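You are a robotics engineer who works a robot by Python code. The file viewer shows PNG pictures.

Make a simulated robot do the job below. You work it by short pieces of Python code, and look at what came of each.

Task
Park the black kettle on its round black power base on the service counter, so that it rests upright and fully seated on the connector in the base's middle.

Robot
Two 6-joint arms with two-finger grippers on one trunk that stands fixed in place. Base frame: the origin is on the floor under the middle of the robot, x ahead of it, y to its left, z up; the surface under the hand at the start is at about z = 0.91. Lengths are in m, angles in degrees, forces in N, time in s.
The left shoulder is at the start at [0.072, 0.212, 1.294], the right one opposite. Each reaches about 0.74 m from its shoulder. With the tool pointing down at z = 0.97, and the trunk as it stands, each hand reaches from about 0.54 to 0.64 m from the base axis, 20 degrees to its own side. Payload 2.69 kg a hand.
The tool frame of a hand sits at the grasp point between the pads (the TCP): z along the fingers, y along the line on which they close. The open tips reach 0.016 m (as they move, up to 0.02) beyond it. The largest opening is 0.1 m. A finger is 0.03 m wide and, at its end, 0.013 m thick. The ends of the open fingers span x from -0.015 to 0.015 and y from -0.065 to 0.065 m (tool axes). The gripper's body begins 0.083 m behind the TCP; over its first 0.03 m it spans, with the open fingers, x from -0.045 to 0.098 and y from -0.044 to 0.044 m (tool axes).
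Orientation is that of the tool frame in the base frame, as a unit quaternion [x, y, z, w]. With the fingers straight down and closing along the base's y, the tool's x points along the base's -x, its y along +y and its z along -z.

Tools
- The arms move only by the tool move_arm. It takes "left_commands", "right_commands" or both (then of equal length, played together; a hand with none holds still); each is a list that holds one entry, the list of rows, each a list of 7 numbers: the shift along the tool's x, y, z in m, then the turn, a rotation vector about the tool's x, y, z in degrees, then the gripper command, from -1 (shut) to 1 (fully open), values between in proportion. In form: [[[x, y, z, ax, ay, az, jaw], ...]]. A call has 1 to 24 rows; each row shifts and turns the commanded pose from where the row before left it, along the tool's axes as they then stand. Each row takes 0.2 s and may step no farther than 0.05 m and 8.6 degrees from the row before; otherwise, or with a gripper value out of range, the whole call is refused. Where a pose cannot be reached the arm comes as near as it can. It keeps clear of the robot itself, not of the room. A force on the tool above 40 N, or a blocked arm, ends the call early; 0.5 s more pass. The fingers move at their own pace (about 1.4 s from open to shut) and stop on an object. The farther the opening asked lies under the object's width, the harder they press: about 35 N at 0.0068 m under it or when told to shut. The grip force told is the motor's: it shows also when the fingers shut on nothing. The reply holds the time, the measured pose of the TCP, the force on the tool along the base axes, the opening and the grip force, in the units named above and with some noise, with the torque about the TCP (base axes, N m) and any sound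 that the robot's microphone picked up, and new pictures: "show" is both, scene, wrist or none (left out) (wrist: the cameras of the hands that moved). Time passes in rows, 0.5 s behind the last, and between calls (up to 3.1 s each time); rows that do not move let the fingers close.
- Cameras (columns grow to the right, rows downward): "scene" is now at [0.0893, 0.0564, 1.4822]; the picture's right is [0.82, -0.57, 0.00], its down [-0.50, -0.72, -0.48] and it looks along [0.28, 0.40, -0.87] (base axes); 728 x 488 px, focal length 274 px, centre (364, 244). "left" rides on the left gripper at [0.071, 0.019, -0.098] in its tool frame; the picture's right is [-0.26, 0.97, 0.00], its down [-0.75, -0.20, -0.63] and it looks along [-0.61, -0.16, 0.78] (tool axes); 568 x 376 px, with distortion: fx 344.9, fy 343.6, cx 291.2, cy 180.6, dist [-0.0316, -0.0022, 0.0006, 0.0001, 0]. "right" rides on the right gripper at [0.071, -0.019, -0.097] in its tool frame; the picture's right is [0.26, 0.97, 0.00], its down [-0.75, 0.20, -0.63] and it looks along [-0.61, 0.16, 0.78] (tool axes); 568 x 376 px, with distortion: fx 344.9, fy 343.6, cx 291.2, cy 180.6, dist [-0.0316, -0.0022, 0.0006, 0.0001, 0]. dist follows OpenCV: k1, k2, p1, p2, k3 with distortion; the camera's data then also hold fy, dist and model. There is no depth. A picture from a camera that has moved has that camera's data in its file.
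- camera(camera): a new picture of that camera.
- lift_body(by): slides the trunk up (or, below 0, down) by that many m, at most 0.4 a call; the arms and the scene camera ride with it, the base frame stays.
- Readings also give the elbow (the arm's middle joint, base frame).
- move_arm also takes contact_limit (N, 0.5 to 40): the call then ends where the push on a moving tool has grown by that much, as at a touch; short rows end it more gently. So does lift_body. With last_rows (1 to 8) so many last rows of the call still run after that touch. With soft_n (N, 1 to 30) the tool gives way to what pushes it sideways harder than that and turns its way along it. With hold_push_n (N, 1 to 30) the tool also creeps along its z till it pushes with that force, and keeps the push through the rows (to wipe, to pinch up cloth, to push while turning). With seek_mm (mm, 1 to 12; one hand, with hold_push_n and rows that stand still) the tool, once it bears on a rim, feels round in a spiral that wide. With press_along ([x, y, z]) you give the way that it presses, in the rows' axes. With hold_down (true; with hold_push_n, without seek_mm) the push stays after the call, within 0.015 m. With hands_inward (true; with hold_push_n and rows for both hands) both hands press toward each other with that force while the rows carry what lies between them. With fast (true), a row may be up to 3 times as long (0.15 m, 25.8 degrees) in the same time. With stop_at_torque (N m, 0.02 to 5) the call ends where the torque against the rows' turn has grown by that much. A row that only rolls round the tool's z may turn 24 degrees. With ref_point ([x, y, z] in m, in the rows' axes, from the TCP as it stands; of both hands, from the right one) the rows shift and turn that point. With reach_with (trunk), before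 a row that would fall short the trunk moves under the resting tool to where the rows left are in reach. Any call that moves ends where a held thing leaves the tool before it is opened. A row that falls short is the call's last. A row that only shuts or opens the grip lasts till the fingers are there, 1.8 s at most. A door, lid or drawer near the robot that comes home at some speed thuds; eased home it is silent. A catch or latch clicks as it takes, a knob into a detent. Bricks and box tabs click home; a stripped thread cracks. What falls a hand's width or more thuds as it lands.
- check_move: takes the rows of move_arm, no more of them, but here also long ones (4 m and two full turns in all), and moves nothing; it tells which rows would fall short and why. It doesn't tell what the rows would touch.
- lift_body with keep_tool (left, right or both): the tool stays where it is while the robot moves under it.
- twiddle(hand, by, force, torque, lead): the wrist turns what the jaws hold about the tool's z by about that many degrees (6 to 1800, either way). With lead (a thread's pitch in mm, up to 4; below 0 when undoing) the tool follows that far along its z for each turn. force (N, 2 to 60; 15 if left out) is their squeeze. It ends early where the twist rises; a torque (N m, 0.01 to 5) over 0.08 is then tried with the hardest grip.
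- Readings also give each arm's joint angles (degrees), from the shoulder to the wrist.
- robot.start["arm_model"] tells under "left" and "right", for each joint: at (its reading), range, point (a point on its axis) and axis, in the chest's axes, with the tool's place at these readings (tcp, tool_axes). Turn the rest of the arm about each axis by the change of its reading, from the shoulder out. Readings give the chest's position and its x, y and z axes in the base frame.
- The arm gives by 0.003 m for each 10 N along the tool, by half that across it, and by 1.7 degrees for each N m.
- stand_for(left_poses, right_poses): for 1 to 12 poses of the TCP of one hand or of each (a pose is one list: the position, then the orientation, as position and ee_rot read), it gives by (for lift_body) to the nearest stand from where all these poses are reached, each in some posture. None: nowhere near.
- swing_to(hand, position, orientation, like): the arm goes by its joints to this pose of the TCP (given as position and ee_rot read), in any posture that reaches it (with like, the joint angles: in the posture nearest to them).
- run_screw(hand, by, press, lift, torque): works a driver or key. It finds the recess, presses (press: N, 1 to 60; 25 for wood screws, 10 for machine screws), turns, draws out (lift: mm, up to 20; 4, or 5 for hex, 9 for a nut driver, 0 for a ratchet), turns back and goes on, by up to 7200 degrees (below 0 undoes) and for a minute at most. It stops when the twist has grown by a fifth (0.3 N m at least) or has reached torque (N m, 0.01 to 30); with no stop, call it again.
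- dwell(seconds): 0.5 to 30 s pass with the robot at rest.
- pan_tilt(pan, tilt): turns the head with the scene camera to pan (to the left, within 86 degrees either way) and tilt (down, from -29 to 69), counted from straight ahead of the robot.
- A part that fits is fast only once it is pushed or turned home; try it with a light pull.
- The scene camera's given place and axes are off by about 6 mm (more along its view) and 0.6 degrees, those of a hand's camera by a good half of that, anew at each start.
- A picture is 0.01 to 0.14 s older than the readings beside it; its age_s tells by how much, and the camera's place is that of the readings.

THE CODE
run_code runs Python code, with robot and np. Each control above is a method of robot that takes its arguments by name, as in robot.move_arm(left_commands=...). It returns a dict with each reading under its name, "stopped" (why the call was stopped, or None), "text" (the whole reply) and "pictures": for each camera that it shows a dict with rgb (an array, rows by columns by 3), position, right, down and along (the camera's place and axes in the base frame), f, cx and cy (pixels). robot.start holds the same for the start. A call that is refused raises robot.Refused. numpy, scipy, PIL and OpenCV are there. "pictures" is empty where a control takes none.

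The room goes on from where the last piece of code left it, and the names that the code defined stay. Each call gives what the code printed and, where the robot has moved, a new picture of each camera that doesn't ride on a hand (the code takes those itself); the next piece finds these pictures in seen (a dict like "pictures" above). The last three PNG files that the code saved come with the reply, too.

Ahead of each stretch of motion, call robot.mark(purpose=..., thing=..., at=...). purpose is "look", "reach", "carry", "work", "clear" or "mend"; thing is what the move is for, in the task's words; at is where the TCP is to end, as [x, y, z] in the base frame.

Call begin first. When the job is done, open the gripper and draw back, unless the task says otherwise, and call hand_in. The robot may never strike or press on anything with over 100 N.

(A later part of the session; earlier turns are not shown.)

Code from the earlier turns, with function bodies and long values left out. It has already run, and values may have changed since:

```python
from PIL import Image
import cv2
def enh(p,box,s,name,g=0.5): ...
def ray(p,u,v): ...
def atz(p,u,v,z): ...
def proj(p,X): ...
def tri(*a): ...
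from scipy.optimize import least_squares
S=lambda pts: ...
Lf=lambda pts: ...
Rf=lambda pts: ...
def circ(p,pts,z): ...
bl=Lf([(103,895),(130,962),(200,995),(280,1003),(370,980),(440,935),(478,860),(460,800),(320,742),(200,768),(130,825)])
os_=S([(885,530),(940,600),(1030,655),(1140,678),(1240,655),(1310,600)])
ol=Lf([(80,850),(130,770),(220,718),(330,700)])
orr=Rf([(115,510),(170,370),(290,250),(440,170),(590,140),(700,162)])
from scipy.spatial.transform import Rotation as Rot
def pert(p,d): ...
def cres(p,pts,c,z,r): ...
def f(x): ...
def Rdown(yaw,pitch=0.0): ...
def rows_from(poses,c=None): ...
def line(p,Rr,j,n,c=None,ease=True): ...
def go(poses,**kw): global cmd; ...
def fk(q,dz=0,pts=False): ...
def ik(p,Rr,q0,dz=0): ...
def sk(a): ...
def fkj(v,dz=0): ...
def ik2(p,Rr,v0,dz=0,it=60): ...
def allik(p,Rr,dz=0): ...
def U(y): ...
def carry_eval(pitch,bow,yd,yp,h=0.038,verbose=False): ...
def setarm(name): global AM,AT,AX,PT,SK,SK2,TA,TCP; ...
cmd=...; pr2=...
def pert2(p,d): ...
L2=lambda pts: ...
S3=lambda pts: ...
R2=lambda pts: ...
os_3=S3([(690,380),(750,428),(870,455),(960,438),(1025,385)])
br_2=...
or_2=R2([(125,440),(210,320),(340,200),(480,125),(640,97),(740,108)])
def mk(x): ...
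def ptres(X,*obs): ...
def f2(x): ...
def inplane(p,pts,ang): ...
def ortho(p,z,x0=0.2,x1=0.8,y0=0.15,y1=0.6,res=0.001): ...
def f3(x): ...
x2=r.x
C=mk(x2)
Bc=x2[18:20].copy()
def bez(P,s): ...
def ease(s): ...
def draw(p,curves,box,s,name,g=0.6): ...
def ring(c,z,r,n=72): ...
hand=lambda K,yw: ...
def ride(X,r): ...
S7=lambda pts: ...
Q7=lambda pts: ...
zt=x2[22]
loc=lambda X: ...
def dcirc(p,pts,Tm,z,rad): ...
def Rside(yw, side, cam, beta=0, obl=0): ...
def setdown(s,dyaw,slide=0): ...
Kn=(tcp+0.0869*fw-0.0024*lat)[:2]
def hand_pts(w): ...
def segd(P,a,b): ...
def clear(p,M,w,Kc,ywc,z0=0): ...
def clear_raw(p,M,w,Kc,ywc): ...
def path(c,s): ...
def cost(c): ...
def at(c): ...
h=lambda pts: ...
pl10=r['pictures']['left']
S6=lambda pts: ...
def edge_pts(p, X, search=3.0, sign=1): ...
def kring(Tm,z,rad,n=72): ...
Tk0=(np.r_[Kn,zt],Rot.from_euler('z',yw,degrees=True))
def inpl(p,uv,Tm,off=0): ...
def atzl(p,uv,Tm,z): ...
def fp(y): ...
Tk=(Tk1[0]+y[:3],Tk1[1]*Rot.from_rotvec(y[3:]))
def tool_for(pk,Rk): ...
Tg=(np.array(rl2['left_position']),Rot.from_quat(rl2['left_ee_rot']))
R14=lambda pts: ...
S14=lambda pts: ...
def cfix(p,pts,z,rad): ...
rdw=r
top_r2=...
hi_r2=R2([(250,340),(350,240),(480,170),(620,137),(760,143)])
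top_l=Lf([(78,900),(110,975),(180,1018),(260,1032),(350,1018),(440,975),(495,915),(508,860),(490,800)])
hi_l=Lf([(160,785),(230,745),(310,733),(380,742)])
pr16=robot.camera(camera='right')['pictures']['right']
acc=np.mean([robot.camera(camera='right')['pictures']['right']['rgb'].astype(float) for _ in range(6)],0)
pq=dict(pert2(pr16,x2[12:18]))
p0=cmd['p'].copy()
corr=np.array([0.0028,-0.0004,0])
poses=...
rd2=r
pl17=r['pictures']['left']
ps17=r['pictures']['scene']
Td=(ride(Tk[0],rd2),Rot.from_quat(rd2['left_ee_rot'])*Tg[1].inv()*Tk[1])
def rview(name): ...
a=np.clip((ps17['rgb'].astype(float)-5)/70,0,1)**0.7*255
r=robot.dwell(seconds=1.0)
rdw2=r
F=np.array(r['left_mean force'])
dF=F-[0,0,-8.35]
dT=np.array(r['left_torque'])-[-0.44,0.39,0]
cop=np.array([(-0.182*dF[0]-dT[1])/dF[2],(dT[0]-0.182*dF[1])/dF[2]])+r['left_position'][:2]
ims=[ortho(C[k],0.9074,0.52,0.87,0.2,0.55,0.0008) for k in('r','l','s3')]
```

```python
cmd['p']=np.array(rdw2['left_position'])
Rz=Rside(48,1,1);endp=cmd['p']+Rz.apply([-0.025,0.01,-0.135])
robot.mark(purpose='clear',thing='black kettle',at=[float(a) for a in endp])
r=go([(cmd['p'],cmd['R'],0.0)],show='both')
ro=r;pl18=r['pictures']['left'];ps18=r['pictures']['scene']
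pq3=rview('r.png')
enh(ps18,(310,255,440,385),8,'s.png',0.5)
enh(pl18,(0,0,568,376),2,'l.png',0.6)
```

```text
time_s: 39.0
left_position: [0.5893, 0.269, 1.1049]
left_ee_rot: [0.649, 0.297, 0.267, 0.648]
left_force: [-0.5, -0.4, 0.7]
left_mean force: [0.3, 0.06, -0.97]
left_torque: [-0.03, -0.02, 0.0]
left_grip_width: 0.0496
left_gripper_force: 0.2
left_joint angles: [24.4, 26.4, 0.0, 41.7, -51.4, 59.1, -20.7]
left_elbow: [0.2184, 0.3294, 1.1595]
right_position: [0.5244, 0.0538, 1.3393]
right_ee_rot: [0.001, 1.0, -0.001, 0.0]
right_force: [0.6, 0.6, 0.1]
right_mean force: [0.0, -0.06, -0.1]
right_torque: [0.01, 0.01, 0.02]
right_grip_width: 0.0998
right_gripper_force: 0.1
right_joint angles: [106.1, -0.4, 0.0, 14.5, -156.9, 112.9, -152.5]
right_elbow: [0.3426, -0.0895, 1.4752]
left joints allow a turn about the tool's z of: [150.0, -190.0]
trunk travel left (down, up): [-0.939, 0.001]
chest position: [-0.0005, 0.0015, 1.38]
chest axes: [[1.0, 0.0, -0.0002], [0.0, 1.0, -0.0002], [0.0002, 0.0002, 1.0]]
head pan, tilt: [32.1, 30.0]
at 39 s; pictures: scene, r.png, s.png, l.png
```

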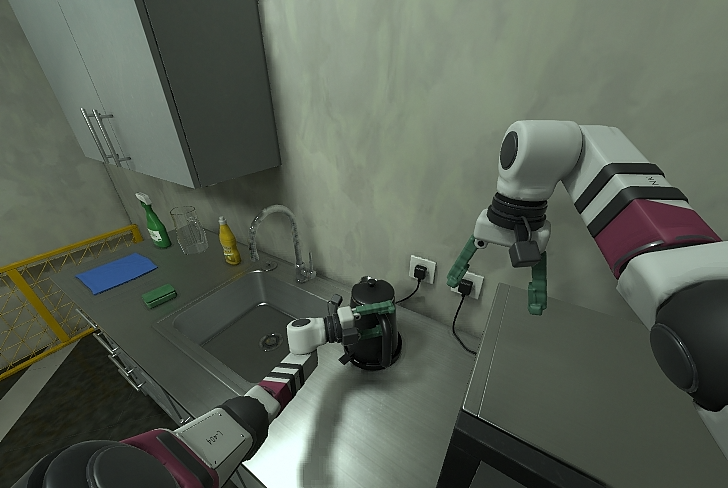

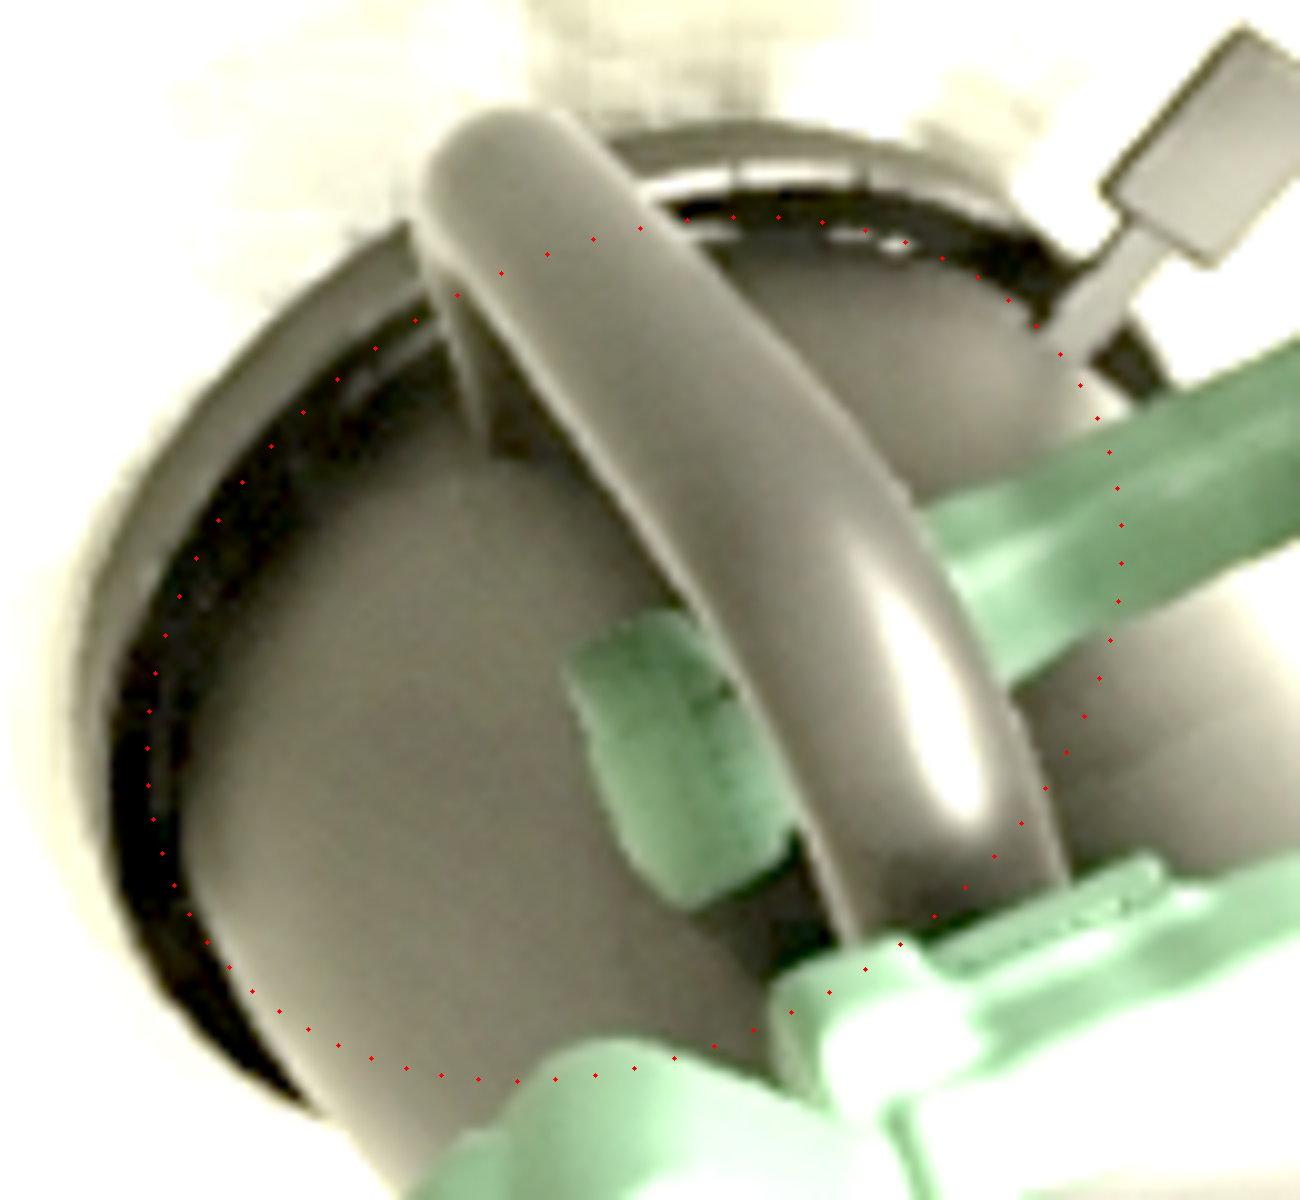

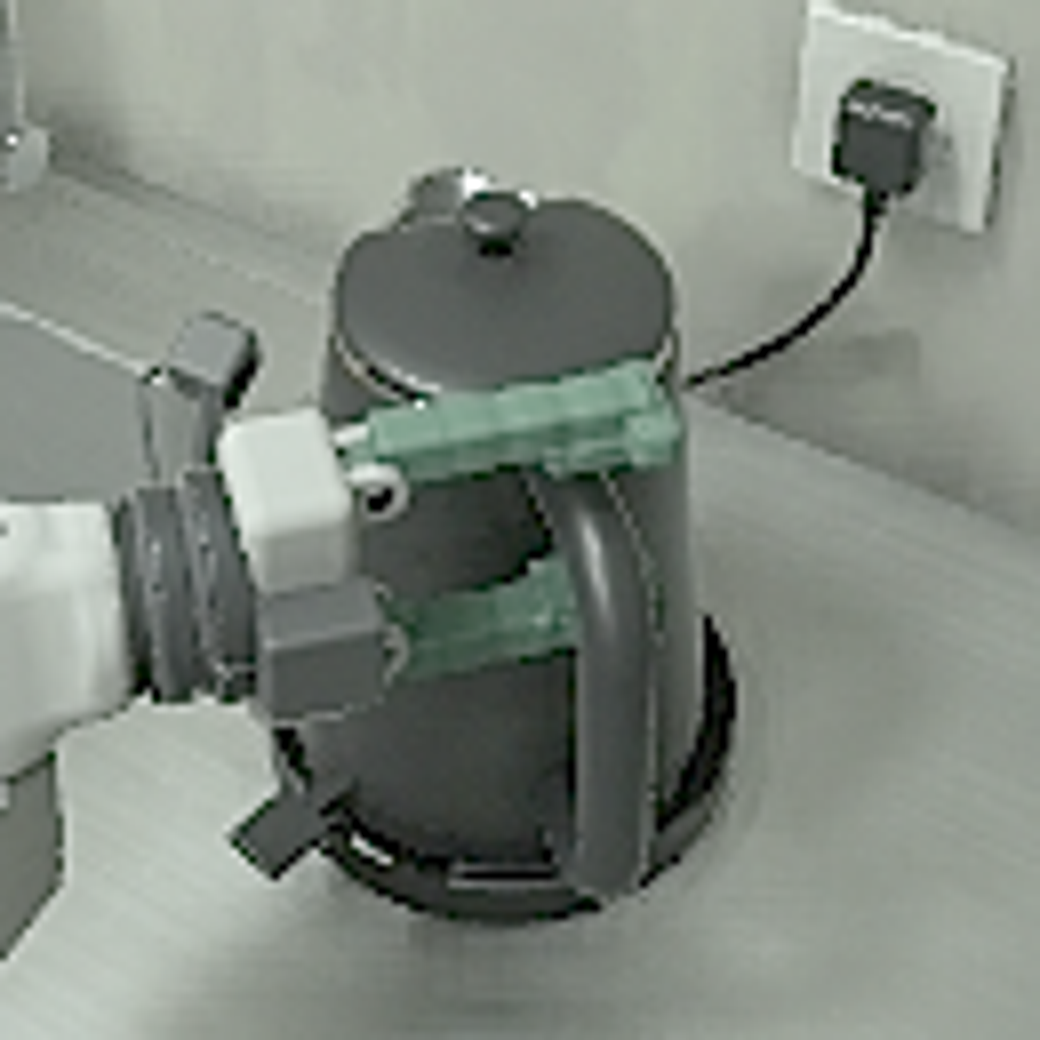

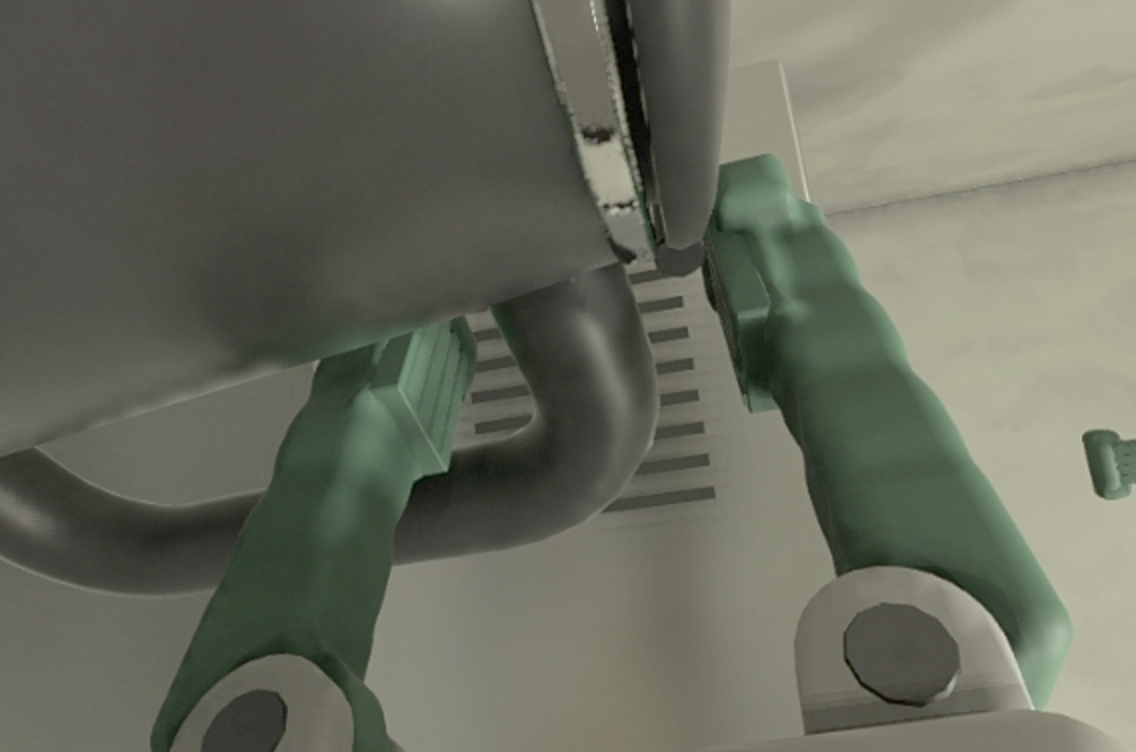

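```python
w10=pert2(pl10,x2[6:12]);w18=pert2(pl18,x2[6:12])
from scipy.ndimage import map_coordinates
def snap(p,pts,nrm,search=5,sign=1):
    g=cv2.GaussianBlur(np.sqrt(p['rgb'].astype(np.float32).mean(2)),(0,0),0.7);d=np.arange(-search,search+.01,0.1);o=[]
    nn=np.array(nrm,float);nn/=np.linalg.norm(nn)
    for a in np.array(pts)/2:
        Q=a+d[:,None]*nn-0.5;gr=np.gradient(map_coordinates(g,[Q[:,1],Q[:,0]],order=3,mode='nearest'))*sign;o.append(a+d[gr.argmax()]*nn)
    return np.array(o)
def linedir(p,pts,Tn):
    # normal of the plane through the camera and an image line, in a level frame turned with the kettle
    D=np.array([ray(p,*q)[1] for q in pts]);n=np.linalg.svd(D)[2][-1];n=Rot.from_euler('z',-Tn,degrees=True).apply(n);return n*np.sign(n[0])
# silhouette of the body wall
a10=snap(pl10,[(70,465),(130,444),(200,420),(280,392),(480,322)],(0.3,1));a18=snap(pl18,[(60,440),(120,420),(200,394),(290,366),(480,308)],(0.3,1))
print('wall slope deg',[round(float(np.degrees(np.arcsin(linedir(p,a,t)[2]))),2) for p,a,t in((w10,a10,19.3),(w18,a18,48))])
# lid rim: lower edge of the bright band, against the circle on the kettle
b10=snap(pl10,[(506,5),(520,45),(538,95),(556,140),(575,185)],(1,-0.35),3);b18=snap(pl18,[(534,5),(547,45),(562,95),(577,140),(592,185)],(1,-0.35),3)
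def zs(p,pts,Kc):
    o_=[]
    for q in pts:
        o,d=ray(p,*q);a=d[:2]@d[:2];b=2*(o[:2]-Kc)@d[:2];c=(o[:2]-Kc)@(o[:2]-Kc)-0.0615**2;t=(-b-np.sqrt(max(0,b*b-4*a*c)))/(2*a);o_.append(o[2]+t*d[2])
    return np.round(o_,4)
Kf=(np.array(ro['left_position'])-U(48)*0.0885-Rz.apply([0,0,0.005]))[:2];print('axis at top',Kf,'base',Bc)
print(zs(w10,b10,Kn),zs(w18,b18,Kf),zs(w18,b18,Kf)-zs(w10,b10,Kn))
cR=pert2(robot.camera(camera='right')['pictures']['right'],x2[12:18]);cS=pert2(ps18,x2[0:6])
Tf=(np.r_[Bc,0.9234],Rot.from_euler('z',48,degrees=True))
kcv=[(kring(Tf,0.002,0.0768),(255,255,0)),(kring(Tf,x2[27]-zt,x2[28]),(255,255,0)),(Tf[1].apply([[0.0118,0.001,0.2215]])+Tf[0],(255,0,0))]
draw(cR,kcv,(350,0,568,240),5,'r.png',0.5);draw(cS,kcv,(310,255,440,385),8,'s.png',0.5)
```

```text
wall slope deg [-6.73, -5.81]
axis at top [0.64480233 0.33811397] base [0.64621256 0.33330462]
[1.102  1.102  1.102  1.1021 1.1019] [1.1185 1.1185 1.1183 1.1185 1.1183] [0.0165 0.0165 0.0163 0.0164 0.0164]
at 39 s; pictures: r.png, s.png
```

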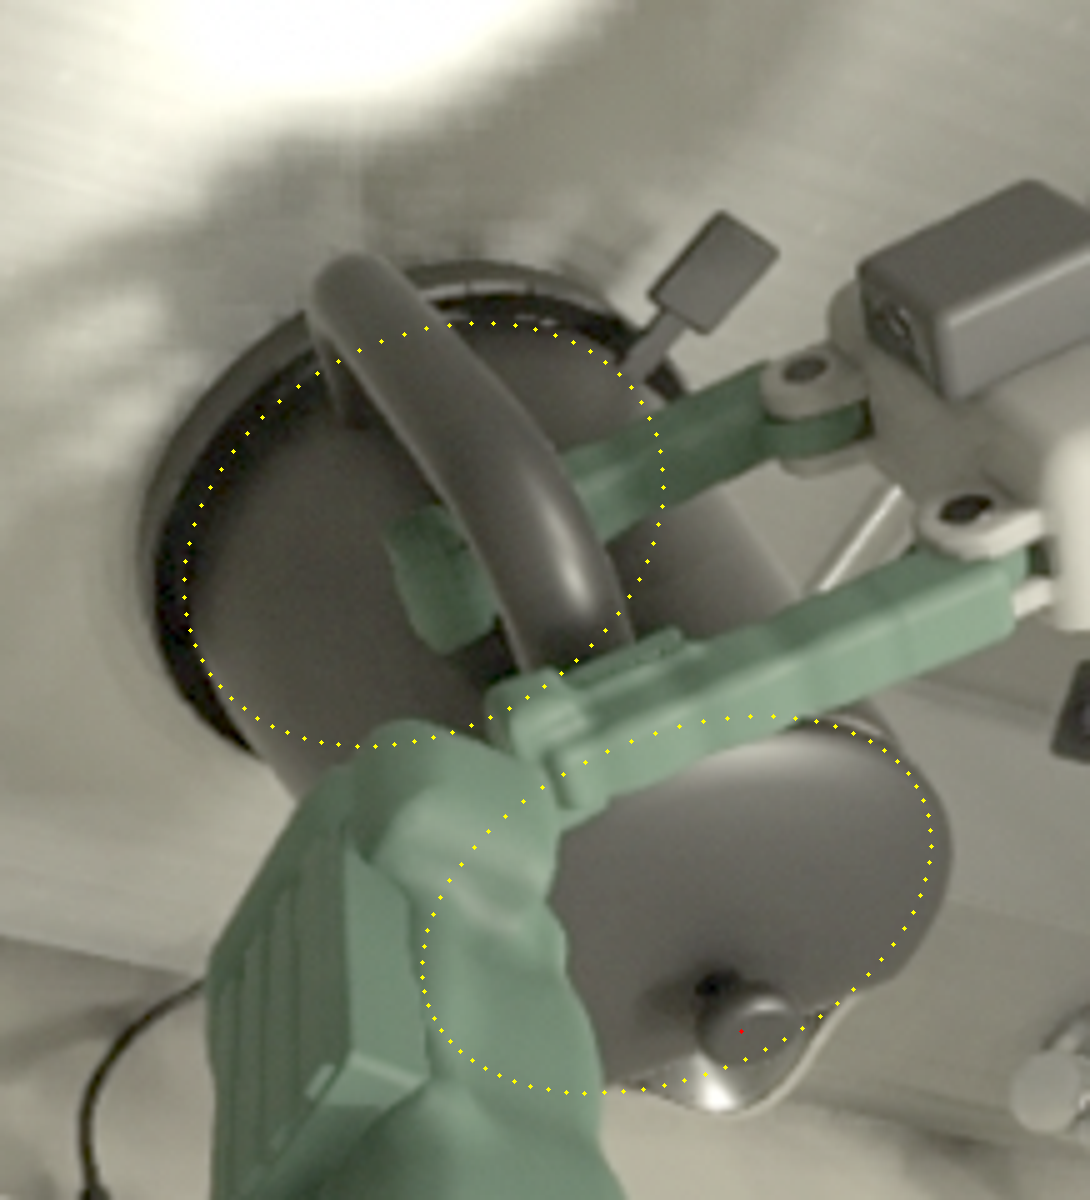

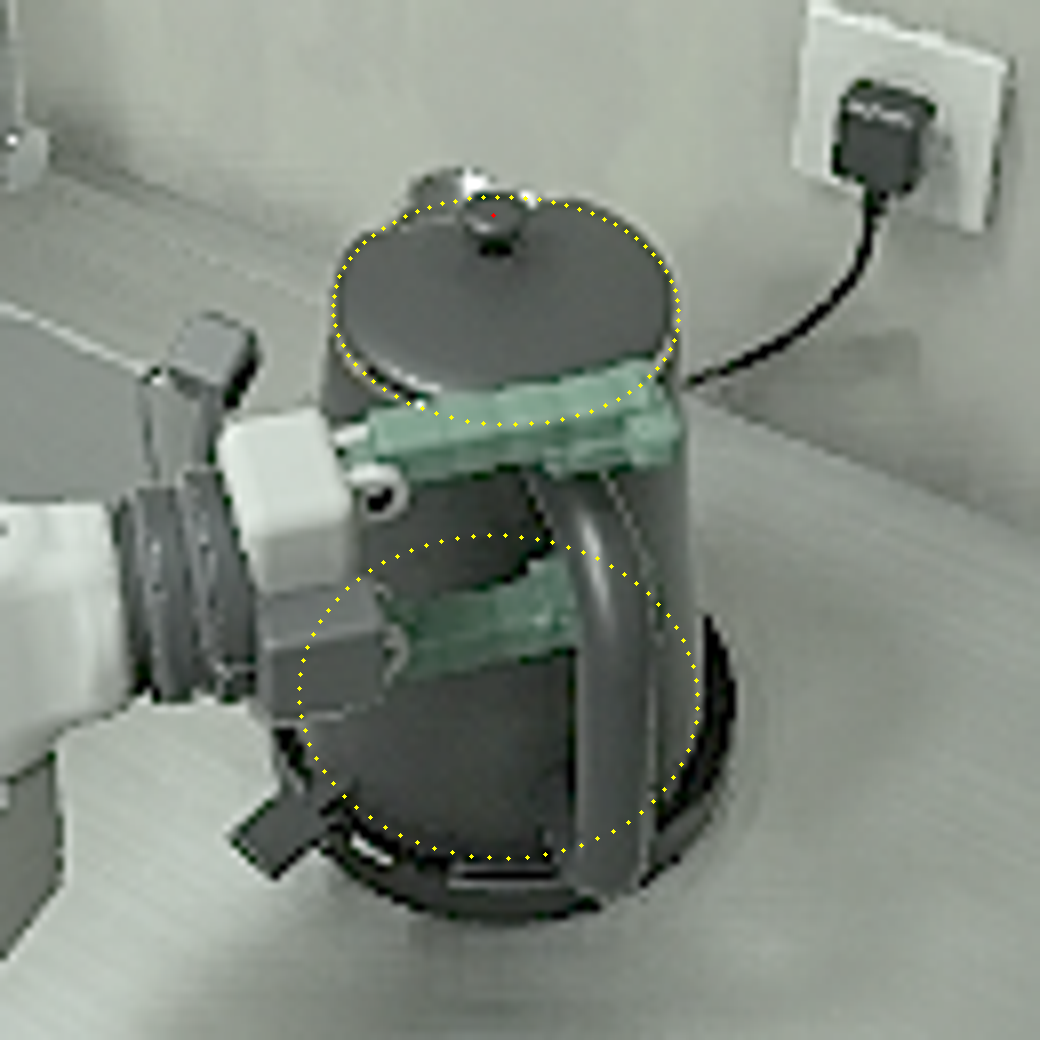

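```python
qs=[robot.camera(camera='left')['pictures']['left'] for _ in range(5)]
pl19=dict(qs[0]);pl19['rgb']=np.mean([a['rgb'] for a in qs],0).astype(np.uint8);w19=pert2(pl19,x2[6:12])
print([np.round(a['right'],4) for a in (pl18,qs[0],qs[-1])])
def G_(p): return cv2.GaussianBlur(np.sqrt(p['rgb'].astype(np.float32).mean(2)),(0,0),0.7)
def snap1(g,a,nn,search,sign):
    d=np.arange(-search,search+.01,0.05);Q=a+d[:,None]*nn-0.5
    gr=np.gradient(map_coordinates(g,[Q[:,1],Q[:,0]],order=3,mode='nearest'))*sign;i=gr.argmax();return a+d[i]*nn,gr[i]*20
g10=G_(pl10);g19=G_(pl19)
def poly(pts,step=6):
    pts=np.array(pts,float)/2;out=[]
    for a,b in zip(pts[:-1],pts[1:]):
        L=np.linalg.norm(b-a);t=(b-a)/L
        for s in np.arange(0,L,step):out.append((a+t*s,np.array([-t[1],t[0]])))
    return out
def tolocal(p,uv,Tm):
    o,d=ray(p,*uv);return Tm[1].inv().apply(o-Tm[0]),Tm[1].inv().apply(d)
def dep_wall(o,d): t=-(o[:2]@d[:2])/(d[:2]@d[:2]);return o+d*t
def dep_plane(o,d,off=0): return o+d*(off-o[1])/d[1]
def dep_cyl(o,d,R=0.0615):
    a=d[:2]@d[:2];b=2*o[:2]@d[:2];c=o[:2]@o[:2]-R*R;return o+d*(-b-np.sqrt(max(0,b*b-4*a*c)))/(2*a)
groups=[('wall',[(70,465),(130,444),(200,420),(290,389)],1,dep_wall),
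 ('hin',[(70,484),(110,508),(160,523),(200,523),(235,517)],-1,dep_plane),
 ('hout',[(20,582),(70,603),(130,613),(190,612)],1,dep_plane),
 ('hout2',[(410,575),(480,562),(560,543),(605,520),(635,485),(655,445)],1,dep_plane),
 ('hin2',[(465,458),(505,449),(532,437),(543,415),(528,375),(505,333)],-1,dep_plane),
 ('rim',[(506,5),(520,45),(538,95),(556,140),(575,185)],-1,dep_cyl),
 ('lidtop',[(712,40),(711,90),(709,140)],-1,lambda o,d:o+d*0.075)]
M=[]
for nm,pts,sg,dep in groups:
    for a,nn in poly(pts):
        e,s=snap1(g10,a,nn,3,sg)
        if s>0.25:M.append((nm,dep(*tolocal(w10,e,Tk0)),nn,sg,e))
print({g[0]:sum(m[0]==g[0] for m in M) for g in groups})
T1=(np.r_[Kf,zt+0.0164],Rot.from_euler('z',48,degrees=True));y=np.zeros(6)
XL=np.array([m[1] for m in M]);NN=np.array([m[2] for m in M]);piv=np.array([-0.085,0,0.18])
def TT(y):
    Rr=T1[1]*Rot.from_rotvec(y[3:]);return (T1[0]+T1[1].apply(piv+y[:3])-Rr.apply(piv),Rr)
for search in (7,4,2.5,2):
    Tm=TT(y);uv=proj(w19,Tm[1].apply(XL)+Tm[0]);E_=[snap1(g19,a,m[2],search,m[3]) for a,m in zip(uv,M)]
    Ep=np.array([e[0] for e in E_]);ok=np.array([e[1]>0.2 for e in E_])
    def fr(y):
        Tm=TT(y);return np.r_[(((proj(w19,Tm[1].apply(XL)+Tm[0])-Ep)*NN).sum(1))[ok]/0.3,y[:3]/0.004,y[3:]/0.04]
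    r=least_squares(fr,y,x_scale=0.01,loss='soft_l1');y=r.x
sdv=np.sqrt(np.diag(np.linalg.inv(r.jac.T@r.jac)))
print('shift',np.round(y[:3],4),'rot deg (roll,pitch,yaw)',np.round(np.degrees(y[3:]),2),'+-',np.round(np.degrees(sdv[3:]),2),'rms px',np.std(r.fun)*0.3,ok.sum())
print('bottom centre',TT(y)[0])
# camera tilt check on vertical lines of the room / robot column
def vchk(p,g,pts,sg):
    P=[snap1(g,a,nn,3,sg)[0] for a,nn in poly(pts)];D=np.array([ray(p,*q)[1] for q in P]);n=np.linalg.svd(D)[2][-1];n*=-np.sign(n[0]);return np.round(n,3),round(float(np.degrees(np.arcsin(n[2]))),2)
print('room corner',vchk(w19,g19,[(850,211),(1130,161)],-1),'column',vchk(w10,g10,[(500,590),(820,543)],-1))
im=np.array(enh(pl19,(0,0,568,376),2,'l.png',0.6));Tm=TT(y)
for u,v in proj(w19,Tm[1].apply(XL)+Tm[0])*2: cv2.circle(im,(int(u),int(v)),2,(255,0,0),-1)
Image.fromarray(im).save('l.png')
```

```text
[array([-0.1385, -0.1714,  0.9754]), array([-0.1385, -0.1714,  0.9754]), array([-0.1385, -0.1714,  0.9754])]
{'wall': 21, 'hin': 16, 'hout': 17, 'hout2': 26, 'hin2': 18, 'rim': 18, 'lidtop': 10}
shift [-0.0008  0.0022  0.0005] rot deg (roll,pitch,yaw) [-0.02  0.16 -0.87] +- [0.02 0.05 0.04] rms px 0.7940513756294433 123
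bottom centre [0.6432873  0.3376962  0.92401522]
room corner (array([-0.957, -0.289,  0.005]), 0.3) column (array([-0.802,  0.598, -0.   ]), -0.02)
at 39 s; pictures: l.png
```

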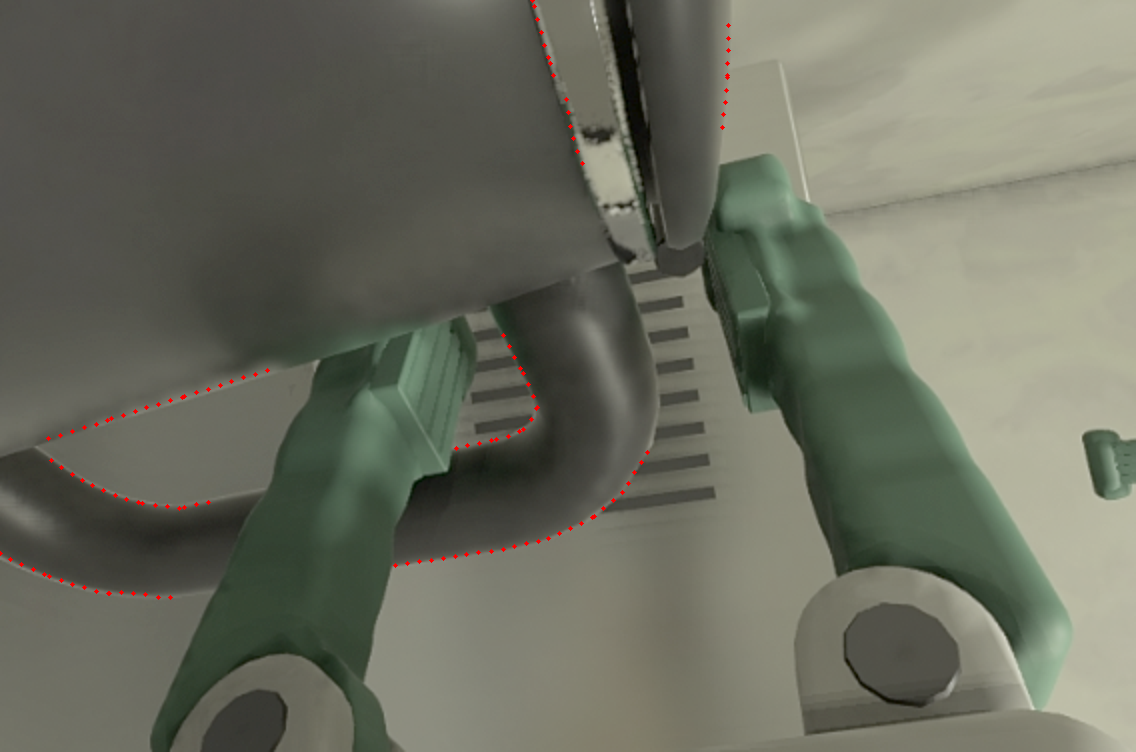

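```python
p0=cmd['p'].copy();n=10;poses=[]
for i in range(1,n+1):
    s=ease(i/n);k=max(0,(s-0.35)/0.65)
    poses.append((p0+Rz.apply([-0.028*k**1.5,0.012*k**1.5,-0.14*s]),cmd['R'],1.0*k))
for p,Rr,j in poses: print(np.round(p,3),round(j,2),clear(p,Rr.as_matrix(),(j+1)*0.05,np.array([0.644,0.337]),47.2,0.0164))
ck=robot.check_move(left_commands=[rows_from(poses)[0]])['text'];print(ck)
assert 'every row' in ck
robot.mark(purpose='clear',thing='black kettle',at=[float(a) for a in poses[-1][0]])
r=go(poses,show='both')
ps20=r['pictures']['scene'];pl20=r['pictures']['left']
qs=[robot.camera(camera='right')['pictures']['right'] for _ in range(5)];pr20=dict(qs[0]);pr20['rgb']=np.mean([a['rgb'] for a in qs],0).astype(np.uint8)
enh(pr20,(350,0,568,240),5,'r.png',0.45);enh(ps20,(310,255,440,385),8,'s.png',0.45);enh(pl20,(0,0,568,376),2,'l.png',0.5)
```

```text
[0.584 0.274 1.105] 0.0 (0.007, 0.007, 1.056)
[0.575 0.282 1.105] 0.0 (0.008, 0.008, 1.056)
[0.564 0.292 1.105] 0.0 (0.009, 0.01, 1.056)
[0.551 0.303 1.105] 0.03 (0.013, 0.022, 1.055)
[0.535 0.313 1.106] 0.23 (0.024, 0.038, 1.054)
[0.518 0.322 1.108] 0.43 (0.039, 0.055, 1.053)
[0.501 0.329 1.111] 0.63 (0.055, 0.071, 1.053)
[0.486 0.335 1.113] 0.79 (0.069, 0.086, 1.052)
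[0.475 0.339 1.115] 0.92 (0.081, 0.098, 1.052)
[0.467 0.342 1.117] 1.0 (0.089, 0.106, 1.051)
every row is in reach
time_s: 41.4
left_position: [0.4663, 0.342, 1.1161]
left_ee_rot: [0.648, 0.293, 0.267, 0.65]
left_force: [0.0, 0.3, -0.2]
left_torque: [0.0, 0.01, 0.04]
left_grip_width: 0.0999
left_gripper_force: 0.1
left_joint angles: [0.2, 39.1, 0.0, 66.3, -38.6, 60.2, -18.3]
left_elbow: [0.0971, 0.3933, 1.1565]
right_position: [0.5242, 0.0538, 1.3394]
right_ee_rot: [0.001, 1.0, -0.001, 0.0]
right_force: [0.3, 0.2, 0.9]
right_torque: [0.01, 0.0, 0.01]
right_grip_width: 0.0998
right_gripper_force: 0.0
right_joint angles: [106.1, -0.3, 0.0, 14.6, -156.9, 112.9, -152.5]
right_elbow: [0.3426, -0.0895, 1.4752]
left joints allow a turn about the tool's z of: [150.0, -190.0]
trunk travel left (down, up): [-0.939, 0.001]
chest position: [-0.0007, 0.0015, 1.38]
chest axes: [[1.0, 0.0, -0.0001], [0.0, 1.0, -0.0002], [0.0001, 0.0002, 1.0]]
head pan, tilt: [32.1, 30.0]
at 41 s; pictures: scene, r.png, s.png, l.png
```

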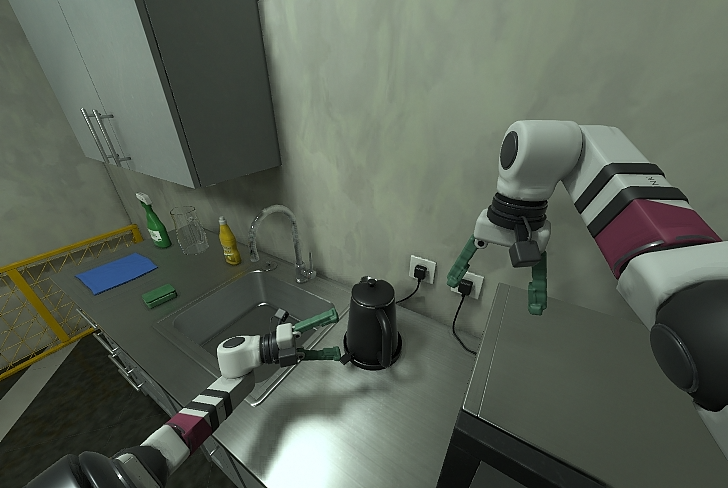

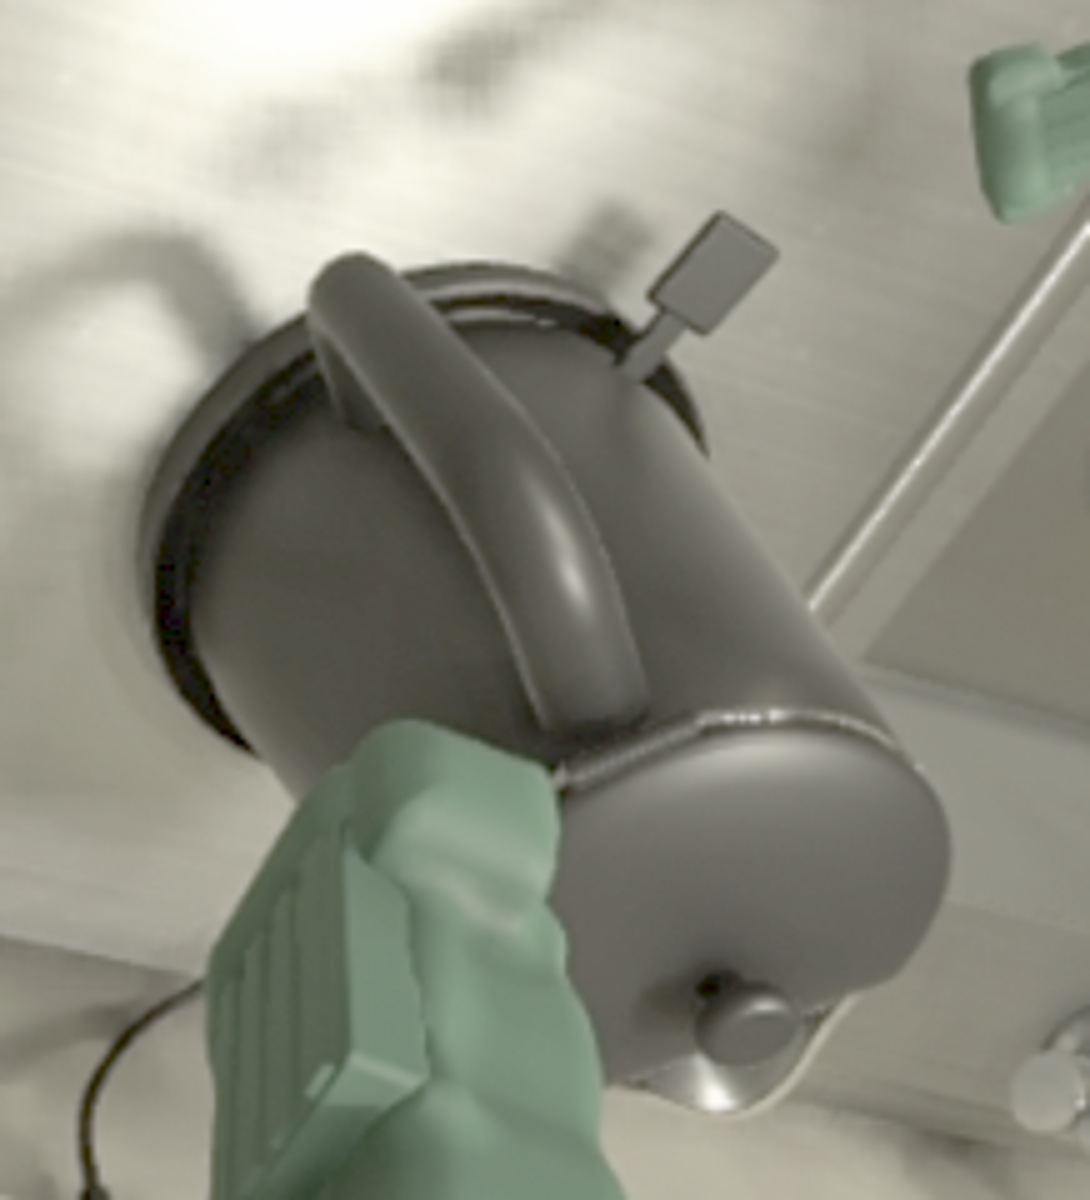

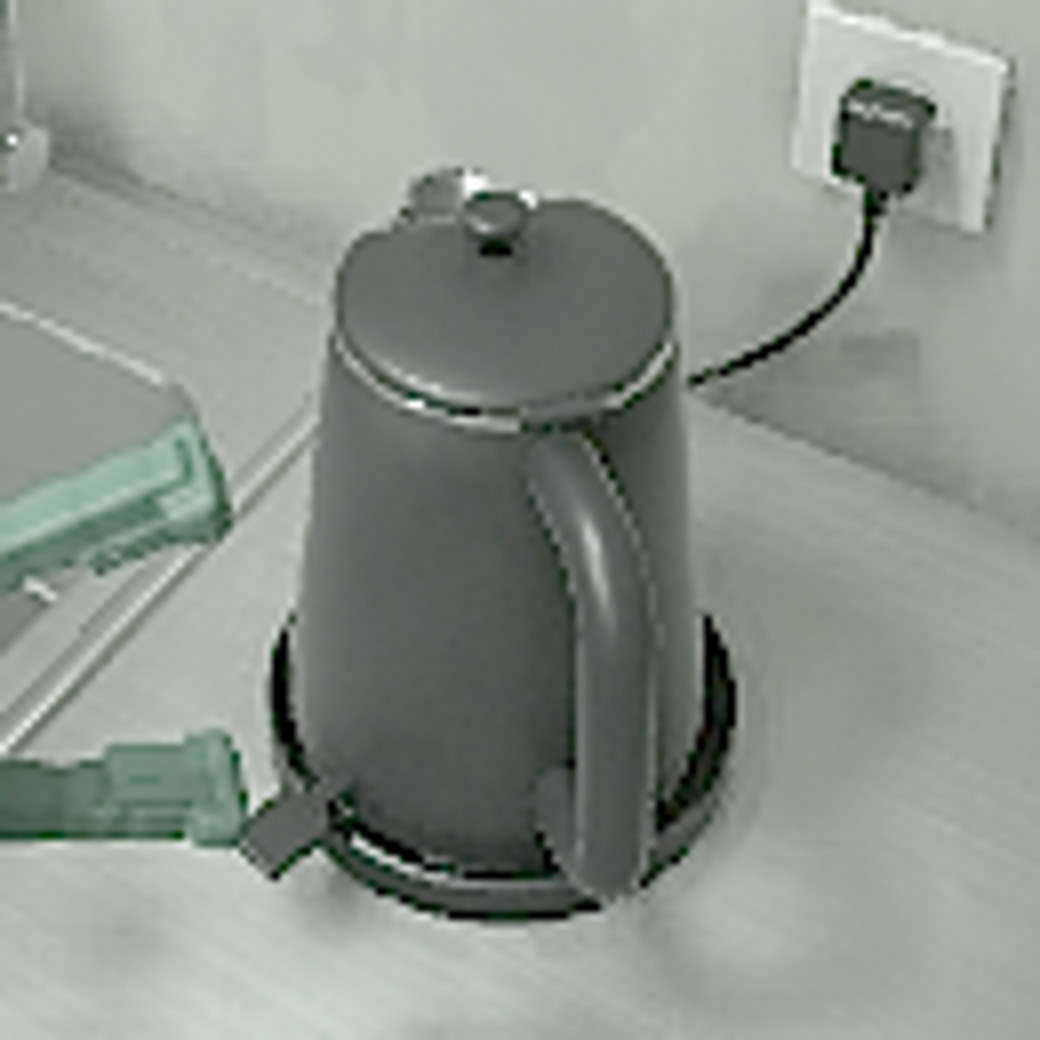

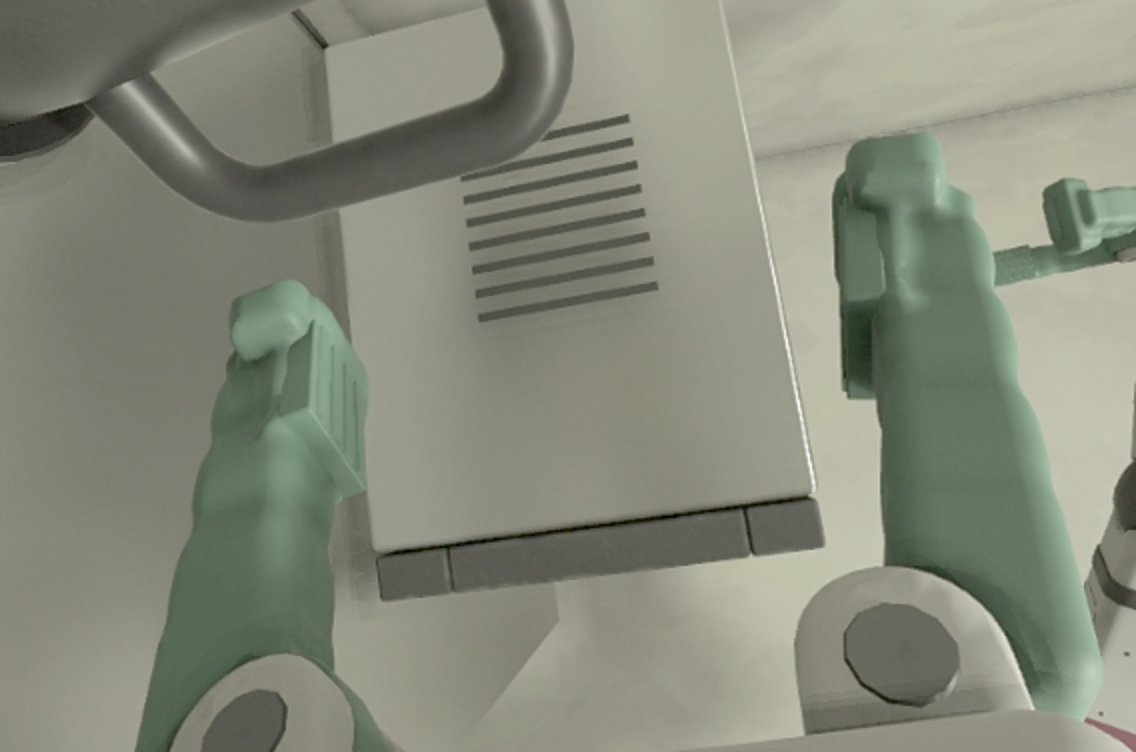

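Request:
hand_in()

```text
Handed in.
```

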